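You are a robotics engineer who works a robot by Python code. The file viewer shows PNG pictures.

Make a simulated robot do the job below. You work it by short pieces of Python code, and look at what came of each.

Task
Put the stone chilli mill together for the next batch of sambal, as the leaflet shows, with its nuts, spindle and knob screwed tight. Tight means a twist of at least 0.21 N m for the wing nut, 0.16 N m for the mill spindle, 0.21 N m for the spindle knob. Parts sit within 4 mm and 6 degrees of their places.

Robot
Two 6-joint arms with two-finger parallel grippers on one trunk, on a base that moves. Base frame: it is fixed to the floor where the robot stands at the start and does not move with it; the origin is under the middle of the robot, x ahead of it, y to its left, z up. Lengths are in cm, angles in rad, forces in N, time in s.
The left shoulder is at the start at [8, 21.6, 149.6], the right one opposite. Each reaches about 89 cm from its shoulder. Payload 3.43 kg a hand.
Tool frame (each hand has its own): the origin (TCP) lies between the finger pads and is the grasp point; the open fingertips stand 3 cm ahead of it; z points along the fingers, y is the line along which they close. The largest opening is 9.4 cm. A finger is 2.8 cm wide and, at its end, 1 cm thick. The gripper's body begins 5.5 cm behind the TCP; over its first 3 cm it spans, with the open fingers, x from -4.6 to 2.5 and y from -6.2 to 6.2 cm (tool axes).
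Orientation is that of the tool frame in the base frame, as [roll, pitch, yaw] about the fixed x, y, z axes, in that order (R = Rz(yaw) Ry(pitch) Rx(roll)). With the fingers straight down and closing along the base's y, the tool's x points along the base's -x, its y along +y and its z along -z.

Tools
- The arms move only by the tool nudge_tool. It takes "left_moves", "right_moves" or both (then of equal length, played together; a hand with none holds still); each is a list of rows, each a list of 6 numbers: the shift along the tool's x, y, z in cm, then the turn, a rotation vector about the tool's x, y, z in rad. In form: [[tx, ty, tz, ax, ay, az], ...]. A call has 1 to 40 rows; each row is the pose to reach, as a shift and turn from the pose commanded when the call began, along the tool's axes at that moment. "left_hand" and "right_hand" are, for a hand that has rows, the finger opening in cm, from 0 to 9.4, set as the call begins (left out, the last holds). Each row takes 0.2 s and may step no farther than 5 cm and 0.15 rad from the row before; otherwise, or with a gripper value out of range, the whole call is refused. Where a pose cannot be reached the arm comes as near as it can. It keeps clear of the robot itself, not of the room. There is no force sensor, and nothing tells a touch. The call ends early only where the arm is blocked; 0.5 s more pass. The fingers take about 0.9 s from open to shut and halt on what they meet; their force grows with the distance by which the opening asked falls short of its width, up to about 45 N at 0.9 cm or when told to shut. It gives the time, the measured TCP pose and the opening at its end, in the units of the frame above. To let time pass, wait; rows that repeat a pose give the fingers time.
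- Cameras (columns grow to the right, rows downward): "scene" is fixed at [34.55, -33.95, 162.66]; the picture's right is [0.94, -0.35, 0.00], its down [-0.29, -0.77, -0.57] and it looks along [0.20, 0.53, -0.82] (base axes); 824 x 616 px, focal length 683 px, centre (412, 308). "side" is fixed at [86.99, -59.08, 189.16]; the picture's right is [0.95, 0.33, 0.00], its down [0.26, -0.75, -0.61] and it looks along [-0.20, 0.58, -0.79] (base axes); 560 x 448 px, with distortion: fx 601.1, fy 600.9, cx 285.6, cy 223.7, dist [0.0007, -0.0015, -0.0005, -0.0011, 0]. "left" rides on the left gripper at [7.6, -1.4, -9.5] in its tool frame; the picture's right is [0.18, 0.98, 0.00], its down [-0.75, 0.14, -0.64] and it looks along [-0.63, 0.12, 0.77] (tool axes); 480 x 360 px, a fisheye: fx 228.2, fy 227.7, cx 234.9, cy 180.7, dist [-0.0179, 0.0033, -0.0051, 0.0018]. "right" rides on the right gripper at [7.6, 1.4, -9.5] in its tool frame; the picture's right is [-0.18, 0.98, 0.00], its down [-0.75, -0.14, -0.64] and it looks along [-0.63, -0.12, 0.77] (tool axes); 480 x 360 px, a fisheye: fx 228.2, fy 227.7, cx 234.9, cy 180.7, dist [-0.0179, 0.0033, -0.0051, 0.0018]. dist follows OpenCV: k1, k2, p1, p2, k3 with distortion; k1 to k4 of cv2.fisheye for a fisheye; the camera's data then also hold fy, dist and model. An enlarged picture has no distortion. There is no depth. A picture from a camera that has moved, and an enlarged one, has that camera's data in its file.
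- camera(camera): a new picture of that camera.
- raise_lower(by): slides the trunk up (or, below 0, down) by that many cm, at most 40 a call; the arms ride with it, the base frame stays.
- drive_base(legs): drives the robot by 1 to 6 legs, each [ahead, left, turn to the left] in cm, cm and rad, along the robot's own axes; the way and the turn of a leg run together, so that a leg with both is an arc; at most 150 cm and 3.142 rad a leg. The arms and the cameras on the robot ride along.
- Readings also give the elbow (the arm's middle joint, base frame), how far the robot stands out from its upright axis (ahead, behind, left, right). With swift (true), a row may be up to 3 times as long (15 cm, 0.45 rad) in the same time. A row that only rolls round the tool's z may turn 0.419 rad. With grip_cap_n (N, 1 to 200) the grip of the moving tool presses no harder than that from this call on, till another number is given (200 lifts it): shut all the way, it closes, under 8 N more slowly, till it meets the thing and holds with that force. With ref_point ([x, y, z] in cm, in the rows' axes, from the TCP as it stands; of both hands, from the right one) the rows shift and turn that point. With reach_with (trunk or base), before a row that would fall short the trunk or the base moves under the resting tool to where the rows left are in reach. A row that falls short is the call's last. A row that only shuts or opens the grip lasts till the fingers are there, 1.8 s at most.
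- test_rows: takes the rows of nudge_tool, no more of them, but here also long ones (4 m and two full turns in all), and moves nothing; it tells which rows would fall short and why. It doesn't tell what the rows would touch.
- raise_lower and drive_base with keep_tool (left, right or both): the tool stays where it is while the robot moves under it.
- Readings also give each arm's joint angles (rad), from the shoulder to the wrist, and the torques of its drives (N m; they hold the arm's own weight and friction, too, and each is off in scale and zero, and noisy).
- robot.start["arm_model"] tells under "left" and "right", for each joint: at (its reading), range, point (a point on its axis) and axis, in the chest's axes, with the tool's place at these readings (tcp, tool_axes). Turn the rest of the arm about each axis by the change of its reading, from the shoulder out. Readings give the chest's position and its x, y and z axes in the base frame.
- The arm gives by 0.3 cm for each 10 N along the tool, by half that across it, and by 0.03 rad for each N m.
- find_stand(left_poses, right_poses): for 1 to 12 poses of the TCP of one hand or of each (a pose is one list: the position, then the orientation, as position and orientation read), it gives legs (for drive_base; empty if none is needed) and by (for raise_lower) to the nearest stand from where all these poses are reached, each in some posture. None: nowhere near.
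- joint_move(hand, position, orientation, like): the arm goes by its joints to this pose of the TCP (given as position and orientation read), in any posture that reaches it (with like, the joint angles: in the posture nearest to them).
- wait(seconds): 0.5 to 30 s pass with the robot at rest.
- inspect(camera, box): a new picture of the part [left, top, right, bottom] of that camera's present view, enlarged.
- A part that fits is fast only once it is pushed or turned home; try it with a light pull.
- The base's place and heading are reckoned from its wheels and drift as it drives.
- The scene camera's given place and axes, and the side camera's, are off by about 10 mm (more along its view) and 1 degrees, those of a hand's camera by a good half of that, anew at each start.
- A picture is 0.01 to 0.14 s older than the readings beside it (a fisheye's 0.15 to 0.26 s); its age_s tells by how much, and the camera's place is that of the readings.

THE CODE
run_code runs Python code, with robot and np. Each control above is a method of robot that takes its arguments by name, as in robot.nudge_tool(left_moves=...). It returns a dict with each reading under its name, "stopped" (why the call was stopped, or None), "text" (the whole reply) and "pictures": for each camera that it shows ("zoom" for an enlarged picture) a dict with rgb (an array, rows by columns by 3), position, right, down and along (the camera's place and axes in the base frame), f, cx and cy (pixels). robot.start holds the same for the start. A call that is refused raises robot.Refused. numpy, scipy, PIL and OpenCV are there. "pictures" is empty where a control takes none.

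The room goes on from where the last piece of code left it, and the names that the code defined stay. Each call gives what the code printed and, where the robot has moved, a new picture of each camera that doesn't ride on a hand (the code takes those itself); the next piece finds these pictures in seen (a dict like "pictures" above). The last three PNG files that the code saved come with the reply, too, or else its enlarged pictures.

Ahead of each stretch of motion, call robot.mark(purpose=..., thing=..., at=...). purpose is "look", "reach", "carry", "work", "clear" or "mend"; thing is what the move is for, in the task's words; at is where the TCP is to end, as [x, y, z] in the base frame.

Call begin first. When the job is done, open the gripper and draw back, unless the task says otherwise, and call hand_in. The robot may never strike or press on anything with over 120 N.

Request:
begin()

```text
The code runs in /workdir/runs/start0.
clock: 0.0
left_position: [55.51, 29.13, 107.44]
left_orientation: [-3.142, 0.001, -3.14]
left_gripper_width: 9.42
left_joint angles: [0.157, 0.407, 0.0, 1.604, 0.0, -2.011, -0.157]
left_joint torques: [0.37, 15.05, -0.15, 7.44, 0.1, -0.01, -0.07]
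left_elbow: [25.6, 24.51, 117.72]
right_position: [45.04, -10.16, 102.75]
right_orientation: [3.141, 0.0, -3.14]
right_gripper_width: 9.4
right_joint angles: [-0.3, 0.122, 0.0, 1.859, 0.0, -1.981, 0.3]
right_joint torques: [-0.03, 10.9, -0.09, 7.11, -0.05, -0.15, 0.06]
right_elbow: [15.69, -19.23, 114.21]
trunk travel left (down, up): [-82.7, 1.3]
robot x, y, heading: [0.07, 0.14, -0.002]
stands out: [60.1, 33.2, 35.3, 30.4]
chest position: [0.04, -0.02, 149.47]
chest axes: [[1.0, 0.0, -0.0002], [0.0, 1.0, 0.0], [0.0002, 0.0, 1.0]]
at 0 s; pictures: scene, side
```

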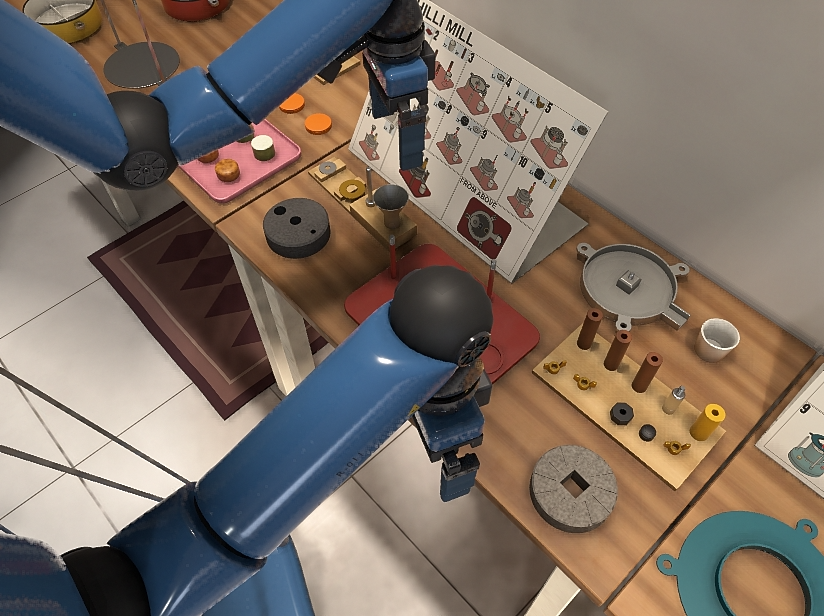

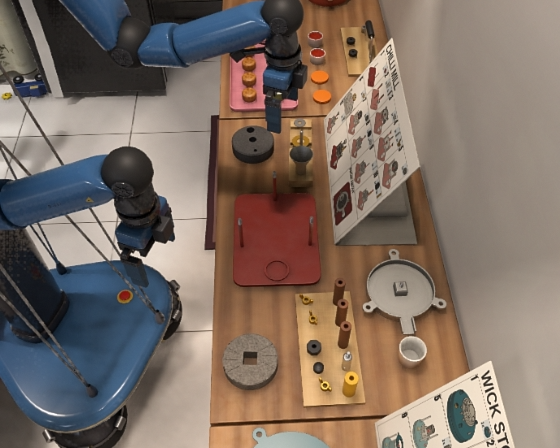

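```python
import json
from PIL import Image
print(robot.start.keys())
print(json.dumps(robot.start['arm_model'],default=str))
r=robot.inspect(camera='scene',box=[340,0,620,290])
print(r['text'])
Image.fromarray(r['pictures']['zoom']['rgb']).save('a.png')
r=robot.inspect(camera='side',box=[315,30,435,250])
Image.fromarray(r['pictures']['zoom']['rgb']).save('b.png')
r=robot.camera(camera='left')
Image.fromarray(r['pictures']['left']['rgb']).save('c.png')
print({k:v for k,v in r['pictures']['left'].items() if k!='rgb'})
```

```text
dict_keys(['stopped', 'text', 'clock', 'left_position', 'left_orientation', 'left_gripper_width', 'left_joint angles', 'left_joint torques', 'left_elbow', 'right_position', 'right_orientation', 'right_gripper_width', 'right_joint angles', 'right_joint torques', 'right_elbow', 'trunk travel left (down, up)', 'robot x, y, heading', 'stands out', 'chest position', 'chest axes', 'pictures', 'arm_model'])
{"left": {"at": [0.15795, 0.40614, 0.0, 1.60413, 0.0, -2.0101, -0.15795], "range": [[-1.8675, 1.8675], [-1.15192, 2.16421], [0.0, 0.0], [0.03491, 2.56563], [-2.86234, 2.86234], [-2.00713, 2.00713], [-3.00197, 3.00197]], "point": [[7.96, 21.56, 10.21], [7.97, 21.56, 0.02], [12.21, 22.23, -9.96], [25.47, 24.35, -31.81], [36.11, 26.04, -30.83], [55.4, 29.11, -21.64], [55.41, 29.11, -28.64]], "axis": [[-0.0002, 0.0, 1.0], [0.1573, -0.9876, 0.0], [0.0, 0.0, 0.0], [0.1573, -0.9876, 0.0], [-0.8936, -0.1423, -0.4257], [0.1573, -0.9875, 0.0], [-0.0004, -0.0001, 1.0]], "slides": [false, false, false, false, false, false, false], "tcp": [55.41, 29.12, -42.14], "tool_axes": [[-1.0, 0.0, -0.0004], [0.0, 1.0, 0.0001], [0.0004, 0.0001, -1.0]]}, "right": {"at": [-0.30107, 0.12217, 0.0, 1.85843, -0.00017, -1.9806, 0.30089], "range": [[-1.8675, 1.8675], [-1.15192, 2.16421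], [0.0, 0.0], [0.03491, 2.56563], [-2.86234, 2.86234], [-2.00713, 2.00713], [-3.00197, 3.00197]], "point": [[7.96, -21.57, 10.21], [7.97, -21.57, 0.02], [9.24, -21.18, -10.77], [15.7, -19.17, -35.5], [26.01, -15.97, -34.84], [44.93, -10.09, -26.23], [44.93, -10.1, -33.23]], "axis": [[0.0002, 0.0, -1.0], [0.2965, -0.955, 0.0], [0.0, 0.0, 0.0], [0.2965, -0.955, 0.0], [0.8759, 0.2719, 0.3986], [0.2965, -0.955, 0.0001], [0.0002, -0.0001, -1.0]], "slides": [false, false, false, false, false, false, false], "tcp": [44.93, -10.1, -46.73], "tool_axes": [[-1.0, 0.0, -0.0002], [0.0, 1.0, -0.0001], [0.0002, -0.0001, -1.0]]}}
2.12 times; it has an f, cx and cy of its own
{'position': array([ 47.93,  27.79, 116.79]), 'right': array([-1.851e-01,  9.827e-01, -1.000e-04]), 'down': array([0.7531, 0.1418, 0.6425]), 'along': array([ 0.6314,  0.1188, -0.7663]), 'f': 228.2, 'cx': 234.9, 'cy': 180.7, 'fy': 227.7, 'dist': array([-0.0179,  0.0033, -0.0051,  0.0018]), 'model': 'fisheye', 'age_s': 0.252}
at 0 s; pictures: a.png, b.png, c.png
```

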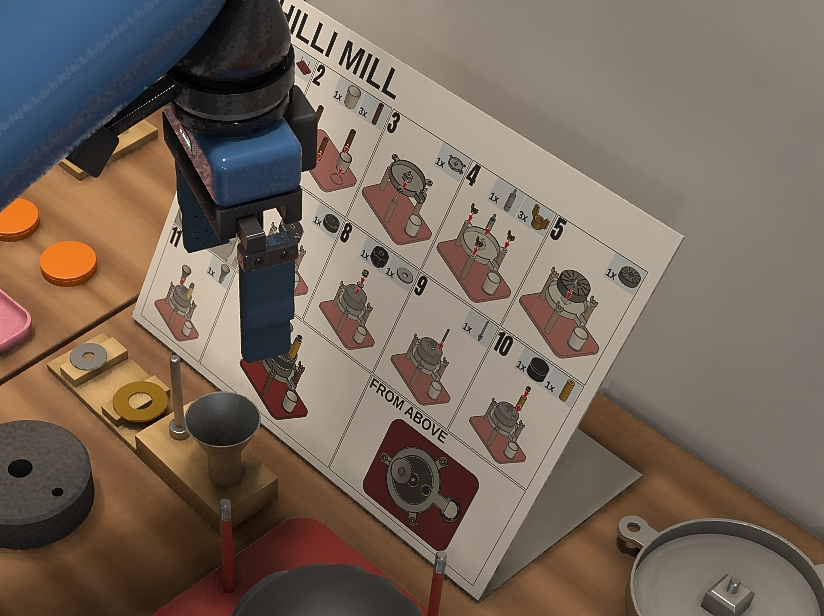

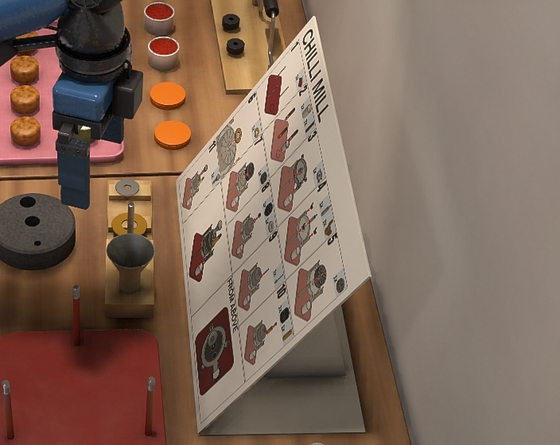

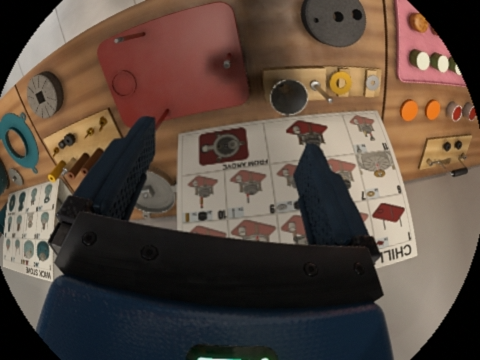

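```python
import cv2
def zoom(cam,box,name=None):
    r=robot.inspect(camera=cam,box=list(box))
    p=r['pictures']['zoom']
    if name: Image.fromarray(p['rgb']).save(name)
    return p
p=zoom('scene',[420,20,540,140],'a.png');print(p['rgb'].shape)
p=zoom('scene',[490,70,610,190],'b.png')
p=zoom('scene',[420,95,550,225],'c.png')
```

```text
(616, 824, 3)
at 0 s; pictures: a.png, b.png, c.png
```

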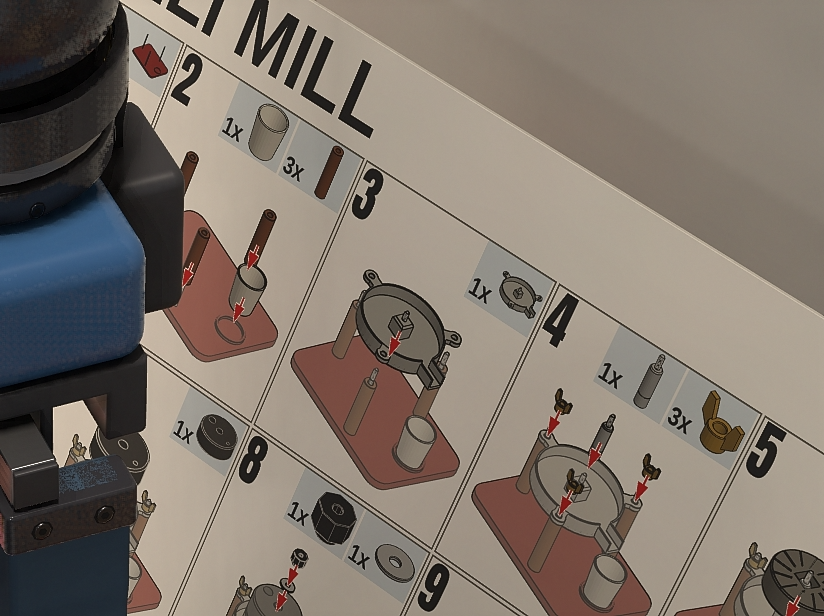

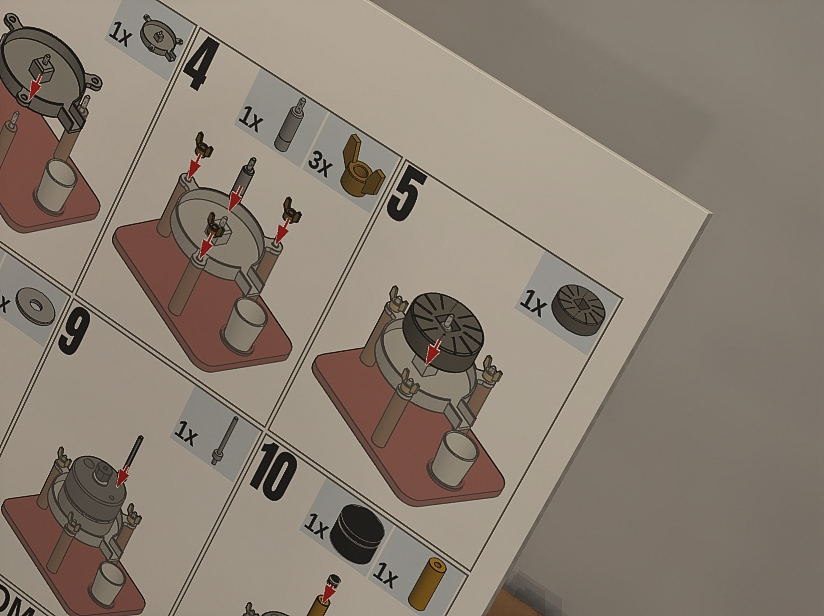

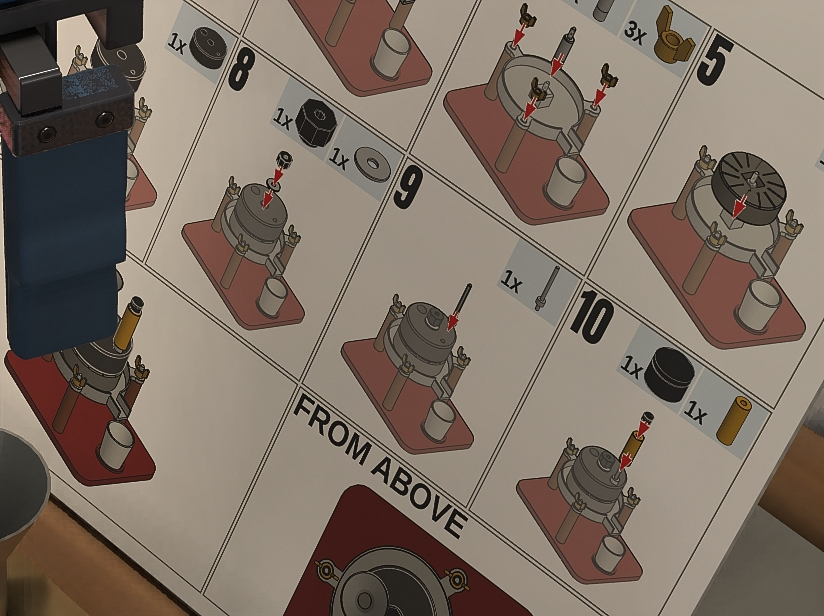

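```python
p=zoom('side',[325,55,415,160],'a.png')
p=zoom('left',[290,100,420,260])
Image.fromarray(p['rgb'][::-1,::-1]).resize((960,720),Image.LANCZOS).save('b.png')
p=zoom('scene',[345,100,465,210],'c.png')
```

```text
at 0 s; pictures: a.png, b.png, c.png
```

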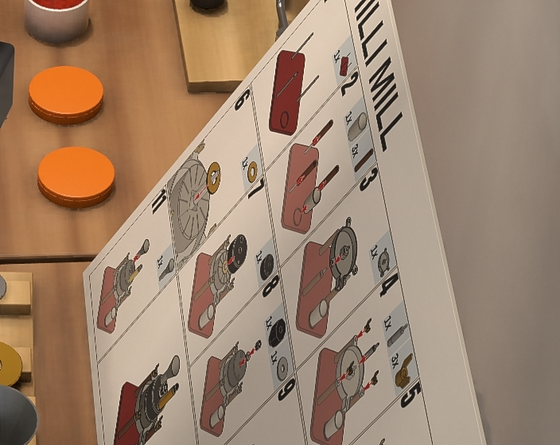

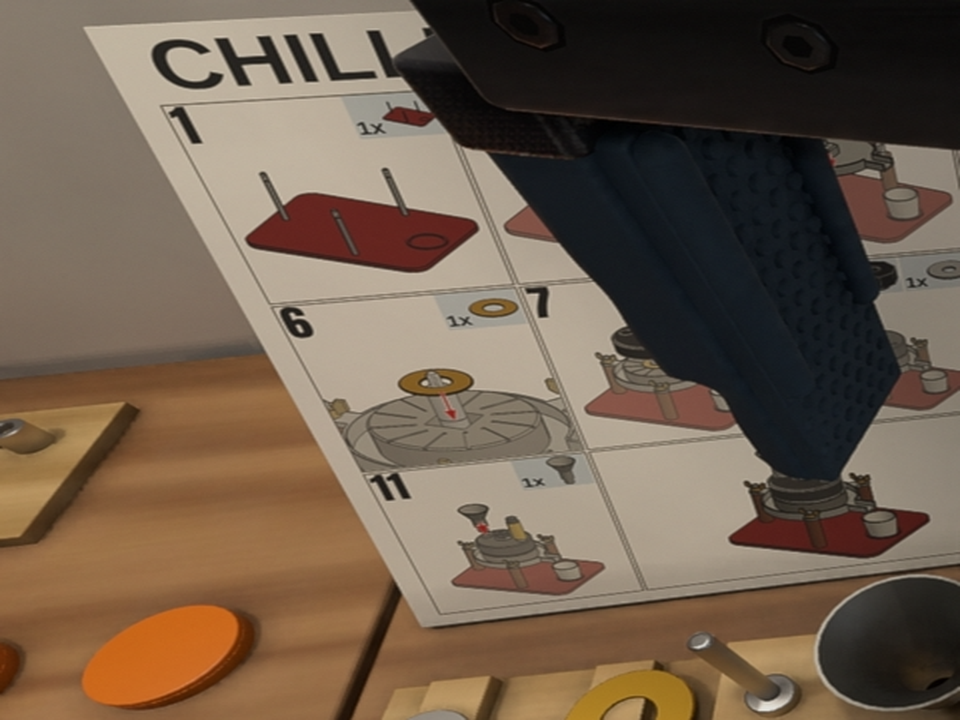

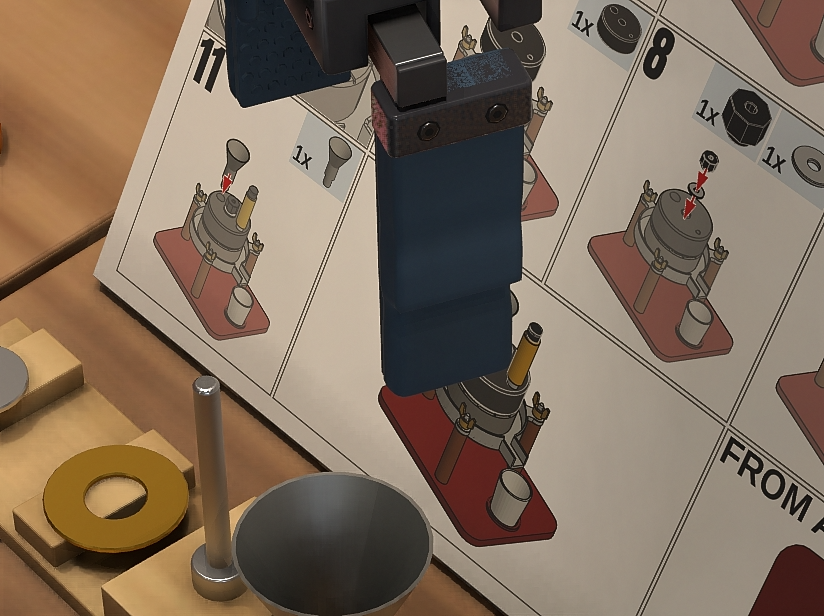

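```python
p=zoom('scene',[440,170,530,260],'a.png')
p=zoom('scene',[530,290,740,490],'b.png')
p=zoom('scene',[250,140,430,270],'c.png')
```

```text
at 0 s; pictures: a.png, b.png, c.png
```

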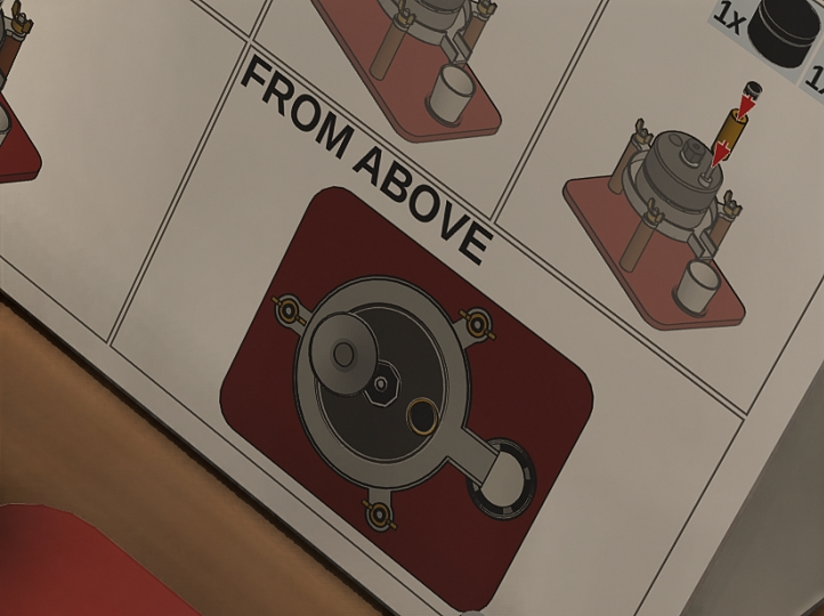

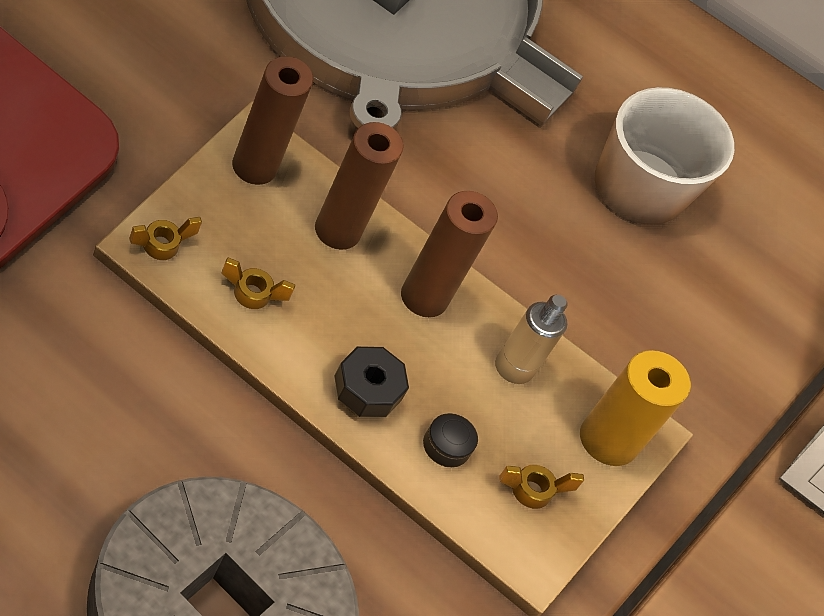

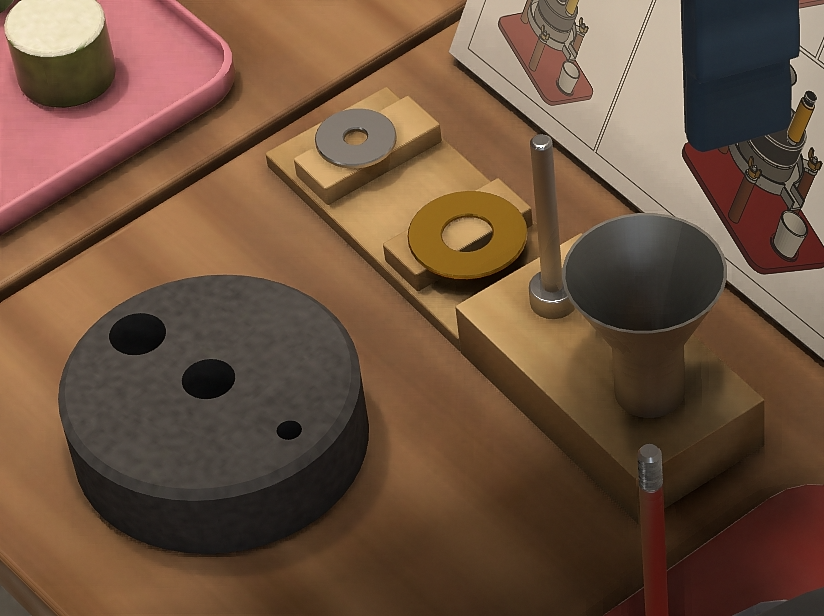

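```python
p=zoom('scene',[570,230,750,370],'a.png')
p=zoom('scene',[515,430,635,540],'b.png')
p=zoom('side',[215,160,345,295],'c.png')
```

```text
at 0 s; pictures: a.png, b.png, c.png
```

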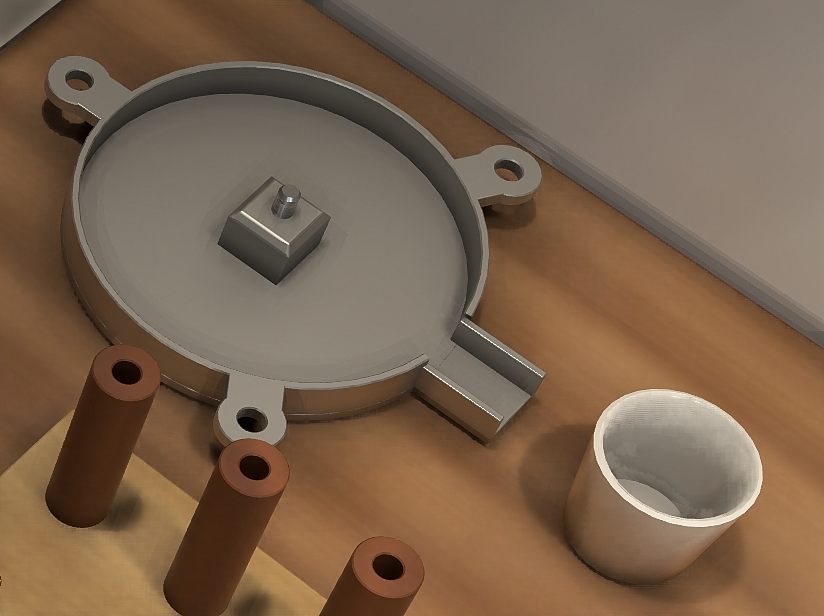

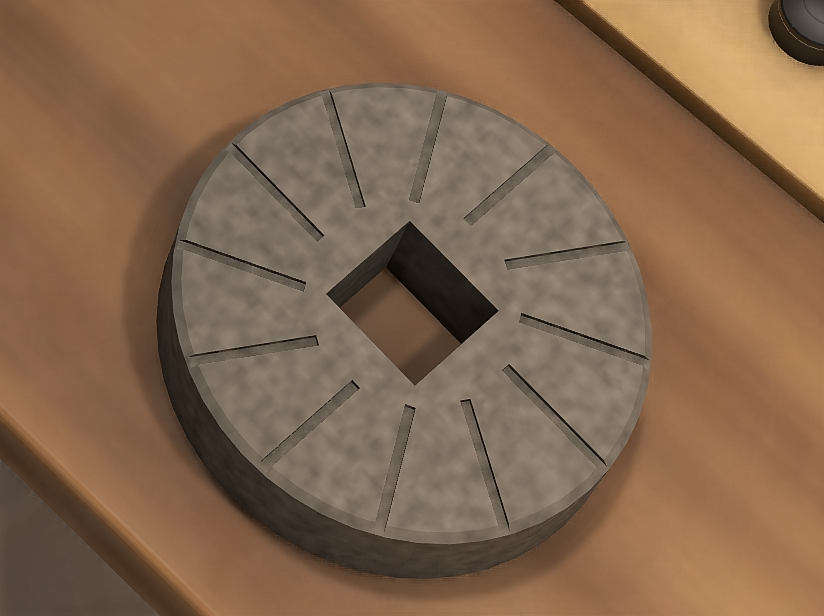

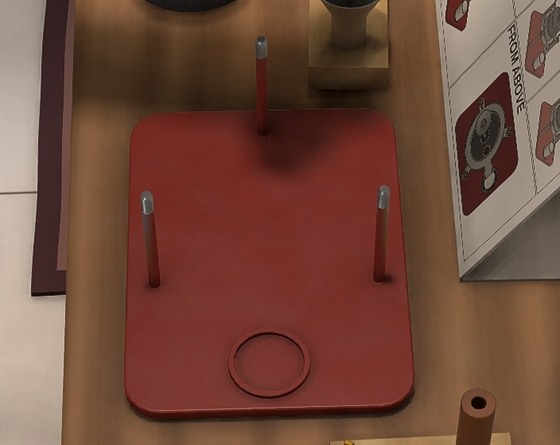

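```python
import os,pickle,time
from scipy.spatial.transform import Rotation as Rot
from scipy.optimize import least_squares
from PIL import ImageDraw
np.set_printoptions(precision=3,suppress=True,linewidth=160)
PICS={}
def rpy2R(o): return Rot.from_euler('xyz',o).as_matrix()
def camR(p): return np.array([p['right'],p['down'],p['along']],float).T
def snap(cam,key=None):
    r=robot.camera(camera=cam); p=dict(r['pictures'][cam]); p['cam']=cam
    p['R0']=camR(p); p['t0']=np.array(p['position'],float); p['rd']={k:v for k,v in r.items() if k not in('pictures',)}
    key=key or 'p%d'%len(PICS); p['key']=key; PICS[key]=p
    return p
r=robot.camera(camera='right'); print(r.keys()); print(r['text'])
Image.fromarray(r['pictures']['right']['rgb']).resize((960,720),Image.LANCZOS).save('a.png')
p=zoom('side',[285,240,455,410],'b.png'); print({k:v for k,v in p.items() if k!='rgb'})
p=zoom('side',[220,110,330,200],'c.png')
print({k:v for k,v in robot.start['pictures']['scene'].items() if k!='rgb'})
print({k:v for k,v in robot.start['pictures']['side'].items() if k!='rgb'})
```

```text
dict_keys(['stopped', 'text', 'taken', 'pictures'])
taken
{'position': array([ 86.99, -59.08, 189.16]), 'right': array([0.945, 0.326, 0.   ]), 'down': array([ 0.259, -0.75 , -0.609]), 'along': array([-0.199,  0.575, -0.794]), 'f': 1572.9, 'cx': 58.7, 'cy': -42.8, 'age_s': 0.086}
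{'position': array([ 34.55, -33.95, 162.66]), 'right': array([ 0.935, -0.354,  0.   ]), 'down': array([-0.291, -0.77 , -0.567]), 'along': array([ 0.201,  0.53 , -0.824]), 'f': 682.7, 'cx': 412.0, 'cy': 308.0, 'age_s': 0.087}
{'position': array([ 86.99, -59.08, 189.16]), 'right': array([0.945, 0.326, 0.   ]), 'down': array([ 0.259, -0.75 , -0.609]), 'along': array([-0.199,  0.575, -0.794]), 'f': 601.1, 'cx': 285.6, 'cy': 223.7, 'fy': 600.9, 'dist': array([ 0.001, -0.002, -0.001, -0.001,  0.   ]), 'model': 'radial', 'age_s': 0.086}
at 0 s; pictures: a.png, b.png, c.png
```

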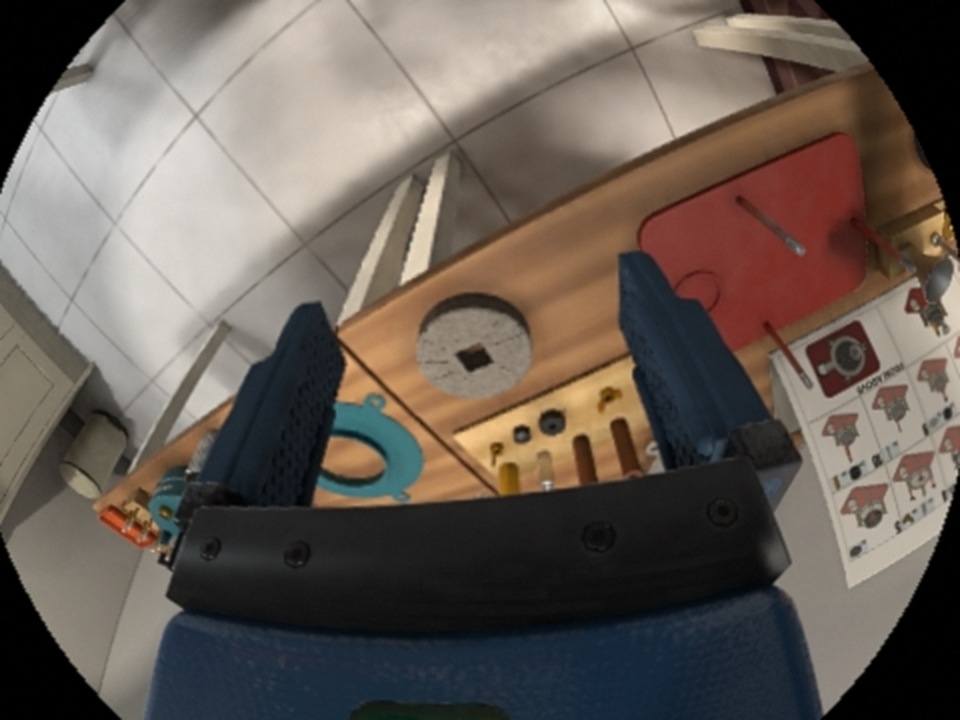

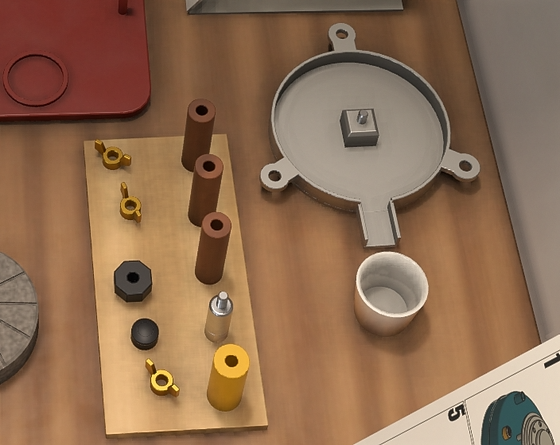

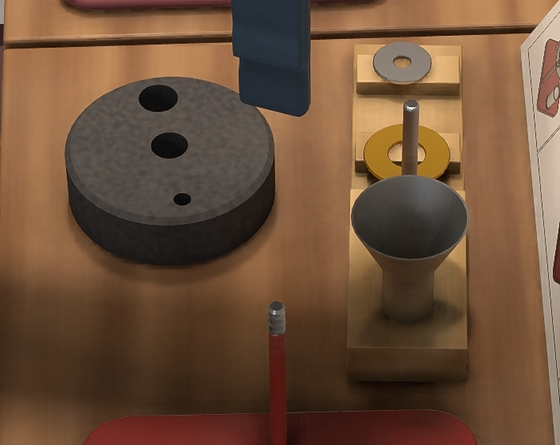

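```python
def pix2cam(p,uv):
    uv=np.atleast_2d(np.array(uv,float)); fy=p.get('fy',p['f'])
    x=(uv[:,0]-p['cx'])/p['f']; y=(uv[:,1]-p['cy'])/fy
    m=p.get('model')
    if m=='fisheye':
        td=np.hypot(x,y); th=td.copy(); k=p['dist']
        for _ in range(12): th=td/(1+k[0]*th**2+k[1]*th**4+k[2]*th**6+k[3]*th**8)
        s=np.sin(th)/np.maximum(td,1e-12); d=np.c_[x*s,y*s,np.cos(th)]
    else:
        if m=='radial':
            q=cv2.undistortPoints(np.c_[x,y].reshape(-1,1,2),np.eye(3),np.array(p['dist'])).reshape(-1,2); x,y=q.T
        d=np.c_[x,y,np.ones(len(x))]
    return d/np.linalg.norm(d,axis=1)[:,None]
def cam2pix(p,d):
    d=np.atleast_2d(d); fy=p.get('fy',p['f']); m=p.get('model')
    if m=='fisheye':
        r=np.hypot(d[:,0],d[:,1]); th=np.arctan2(r,d[:,2]); k=p['dist']
        td=th*(1+k[0]*th**2+k[1]*th**4+k[2]*th**6+k[3]*th**8); x=d[:,0]*td/np.maximum(r,1e-12); y=d[:,1]*td/np.maximum(r,1e-12)
    else:
        x=d[:,0]/d[:,2]; y=d[:,1]/d[:,2]
        if m=='radial':
            k1,k2,p1,p2,k3=p['dist']; r2=x*x+y*y; g=1+k1*r2+k2*r2**2+k3*r2**3
            x,y=x*g+2*p1*x*y+p2*(r2+2*x*x), y*g+p1*(r2+2*y*y)+2*p2*x*y
    return np.c_[x*p['f']+p['cx'],y*fy+p['cy']]
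def orth(R):
    u,s,v=np.linalg.svd(R); return u@v
CORR={c:np.zeros(6) for c in('scene','side','left','right')}
BASE={}
def snap(cam,key=None):
    r=robot.camera(camera=cam); p=dict(r['pictures'][cam]); p['cam']=cam
    p['R0']=orth(camR(p)); p['t0']=np.array(p['position'],float); p['Rp']=p['R0']
    key=key or 'p%d'%len(PICS); p['key']=key; PICS[key]=p; BASE[cam]=p
    return p
def zoom(cam,box,name=None,key=None):
    r=robot.inspect(camera=cam,box=[float(b) for b in box]); p=dict(r['pictures']['zoom']); p['cam']=cam
    p['R0']=BASE[cam]['R0']; p['t0']=np.array(p['position'],float); p['Rp']=orth(camR(p))
    key=key or 'p%d'%len(PICS); p['key']=key; PICS[key]=p
    if name: Image.fromarray(p['rgb']).save(name)
    return p
def pose(p,corr=None):
    c=(corr or CORR)[p['cam']]
    dR=Rot.from_rotvec(c[3:]).as_matrix()
    return p['R0']@dR@p['R0'].T@p['Rp'], p['t0']+p['R0']@c[:3]
def proj(p,X,corr=None):
    R,t=pose(p,corr); return cam2pix(p,(np.atleast_2d(np.array(X,float))-t)@R)
def ray(p,uv,corr=None):
    R,t=pose(p,corr); return t,pix2cam(p,uv)@R.T
def onz(p,uv,z):
    t,d=ray(p,uv); return (t+d*((z-t[2])/d[:,2])[:,None]).squeeze()
def tri(obs):
    A=np.zeros((3,3));b=np.zeros(3);L=[]
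    for p,uv in obs:
        t,d=ray(p,uv); d=d[0]; M=np.eye(3)-np.outer(d,d); A+=M; b+=M@t; L.append((M,t))
    X=np.linalg.solve(A,b); return X,np.array([np.linalg.norm(M@(X-t)) for M,t in L])
for c in CORR: snap(c,c+'0')
S,D=PICS['scene0'],PICS['side0']
print(repr(S['right']),repr(PICS['left0']['position']))
for n,a,b in [('rodL',(392.5,238),(275,172)),('rodF',(493.5,262),(313.5,217)),('sl1',(595.5,314.5),(339.5,282)),('sl2',(624,336),(342,303)),('sl3',(654,358),(345,326)),('yel',(715,409.5),(351,378)),('traystud',(630.5,272.5),(401,284)),('ustone',(295.5,221),(252,140)),('lstone',(574.5,483),(250,358)),('cup',(720,333),(413,348)),('brdcorner',(533,369),(296,293.5)),('brdcorner2',(677,486),(304,405))]:
    print(n,*tri([(S,a),(D,b)]))
z=zoom('left',[200,30,260,90]); print({k:v for k,v in z.items() if k!='rgb'},z['rgb'].shape)
```

```text
array([ 0.935, -0.354,  0.   ]) array([ 47.93,  27.79, 116.79])
rodL [54.57  27.106 87.816] [0.37 0.37]
rodF [66.56  18.274 87.124] [0.227 0.227]
sl1 [76.24   5.655 85.624] [0.154 0.154]
sl2 [78.053  1.208 85.614] [0.215 0.215]
sl3 [79.993 -3.218 85.434] [0.367 0.367]
yel [ 83.894 -12.131  83.957] [0.618 0.618]
traystud [88.189 13.387 79.722] [0.369 0.369]
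ustone [43.112 41.621 80.747] [0.329 0.329]
lstone [ 64.037 -13.198  80.283] [0.402 0.402]
cup [93.597 -1.153 80.957] [0.336 0.336]
brdcorner [67.448  4.519 78.06 ] [0.125 0.125]
brdcorner2 [ 76.741 -17.767  78.169] [0.553 0.553]
{'position': array([ 47.93,  27.79, 116.79]), 'right': array([-0.185,  0.983, -0.   ]), 'down': array([0.753, 0.142, 0.642]), 'along': array([ 0.631,  0.119, -0.766]), 'f': 1287.0, 'cx': 273.6, 'cy': 1023.6, 'age_s': 0.252, 'cam': 'left', 'R0': array([[-0.185,  0.753,  0.631],
       [ 0.983,  0.142,  0.119],
       [-0.   ,  0.642, -0.766]]), 't0': array([ 47.93,  27.79, 116.79]), 'Rp': array([[-0.185,  0.753,  0.631],
       [ 0.983,  0.142,  0.119],
       [-0.   ,  0.642, -0.766]]), 'key': 'p4'} (480, 480, 3)
at 0 s; pictures: 024_zoom.png
```

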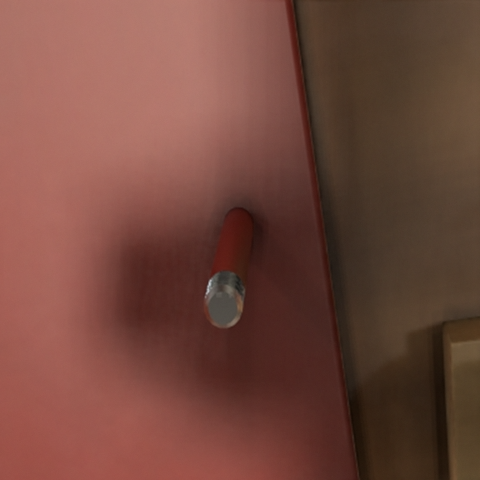

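```python
print(S['right'].tolist(),S['position'].tolist(),PICS['left0']['down'].tolist())
for uv in [(216,222),(605,609),(400,407)]: print('edge',onz(S,uv,77))
for uv in [(220,120),(211,420)]: print('edgeD',onz(D,uv,77))
for uv in [(818,350),(560,195)]: print('back',onz(S,uv,77))
print('leaflet', tri([(S,(607,111)),(D,(420,173))]),tri([(S,(512,282)),(D,(335,244))]),tri([(S,(349,149)),(D,(324,118))]))
zoom('side',[0,150,240,448],'a.png'); zoom('scene',[0,200,600,616],'b.png')
zoom('right',[120,0,460,200],'c.png')
```

```text
[0.9353, -0.3539, 0.0] [34.55, -33.95, 162.66] [0.7531, 0.1418, 0.6425]
edge [31.009 49.089 77.   ]
edge [ 61.405 -26.704  77.   ]
edge [47.978  6.24  77.   ]
edgeD [30.585 49.874 77.   ]
edgeD [ 60.866 -26.349  77.   ]
back [108.286  -6.747  77.   ]
back [87.576 34.284 77.   ]
leaflet (array([ 85.909,  26.278, 100.895]), array([0.544, 0.544])) (array([71.608, 20.024, 77.461]), array([0.007, 0.007])) (array([57.176, 58.682, 77.241]), array([0.618, 0.618]))
at 0 s; pictures: a.png, b.png, c.png
```

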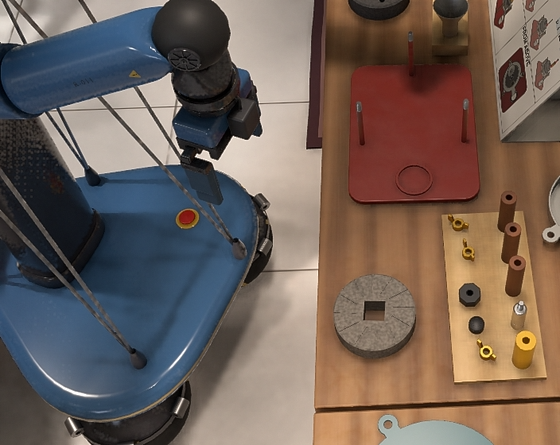

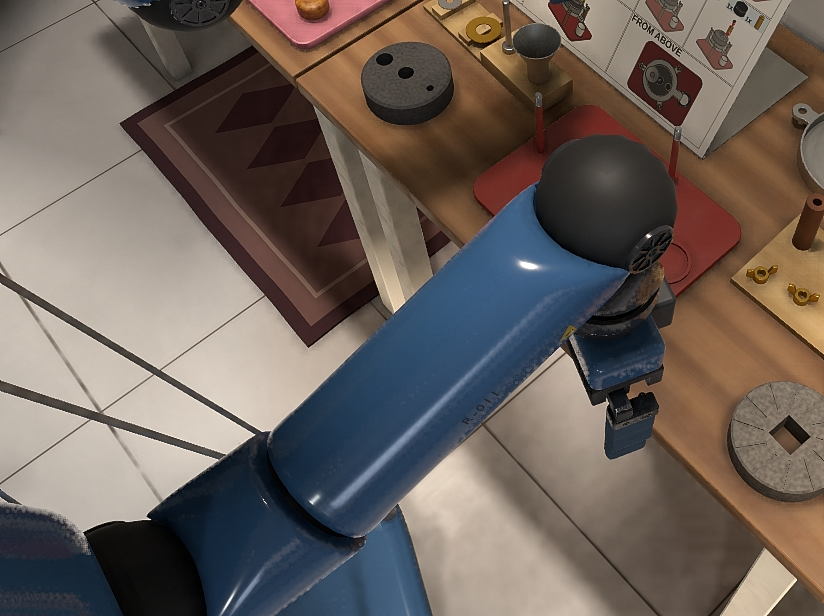

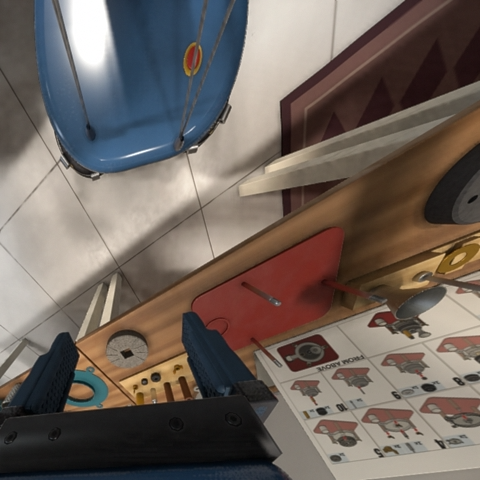

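```python
EPOCH=0
RD={'last':{k:v for k,v in robot.start.items() if k not in('pictures','arm_model')}}
STOP=[0]
def tag(p):
    p['epoch']=EPOCH; p['stop']=STOP[0]; p['rd']=RD['last']; return p
for p in PICS.values(): tag(p)
def zat(cam,X,fac=6,key=None):
    b=BASE[cam]; uv=proj(b,X)[0]; H,W=b['rgb'].shape[:2]
    if cam in('left','right'): w=h=480/fac
    else: w,h=W/fac,H/fac
    l=np.clip(uv[0]-w/2,0,W-w); t=np.clip(uv[1]-h/2,0,H-h)
    return tag(zoom(cam,[l,t,l+w,t+h],key=key))
def sheet(imgs,name,cols=2,labels=None):
    imgs=[i['rgb'] if isinstance(i,dict) else np.array(i) for i in imgs]
    h=max(i.shape[0] for i in imgs); w=max(i.shape[1] for i in imgs); rows=-(-len(imgs)//cols)
    o=Image.new('RGB',(w*cols,h*rows)); d=ImageDraw.Draw(o)
    for k,i in enumerate(imgs):
        o.paste(Image.fromarray(i),((k%cols)*w,(k//cols)*h))
        if labels: d.text(((k%cols)*w+4,(k//cols)*h+4),str(labels[k]),fill=(0,255,255))
    o.save(name)
SITES={'sl':[77,3,82],'wn':[71,1,79],'knob':[75.5,-9,79],'yel':[82,-9,81],'tray':[88,13,79],'cup':[93.6,-1,79],'ls':[64,-13,79],'us':[43,41.6,79],'wash':[50,50,79],'fun':[55,37,83],'rodL':[54.6,27,83],'rodF':[66.5,18.3,83],'rodN':[52,12,83],'ring':[62,10,78]}
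for n,X in SITES.items():
    for c in('scene','side'): zat(c,X,5.2 if(n=='tray' and c=='scene') else 6,key=f'{c}_{n}')
sheet([PICS['scene_'+n] for n in('sl','wn','knob','yel')],'a.png')
sheet([PICS['scene_'+n] for n in('wash','fun','rodL','rodF')],'b.png')
sheet([PICS['side_'+n] for n in('sl','wn','knob','yel','wash','fun','rodL','rodF','rodN')],'c.png',3)
print(PICS['scene_sl']['f'],PICS['side_sl']['f'])
```

```text
4095.0 3577.7
at 0 s; pictures: a.png, b.png, c.png
```

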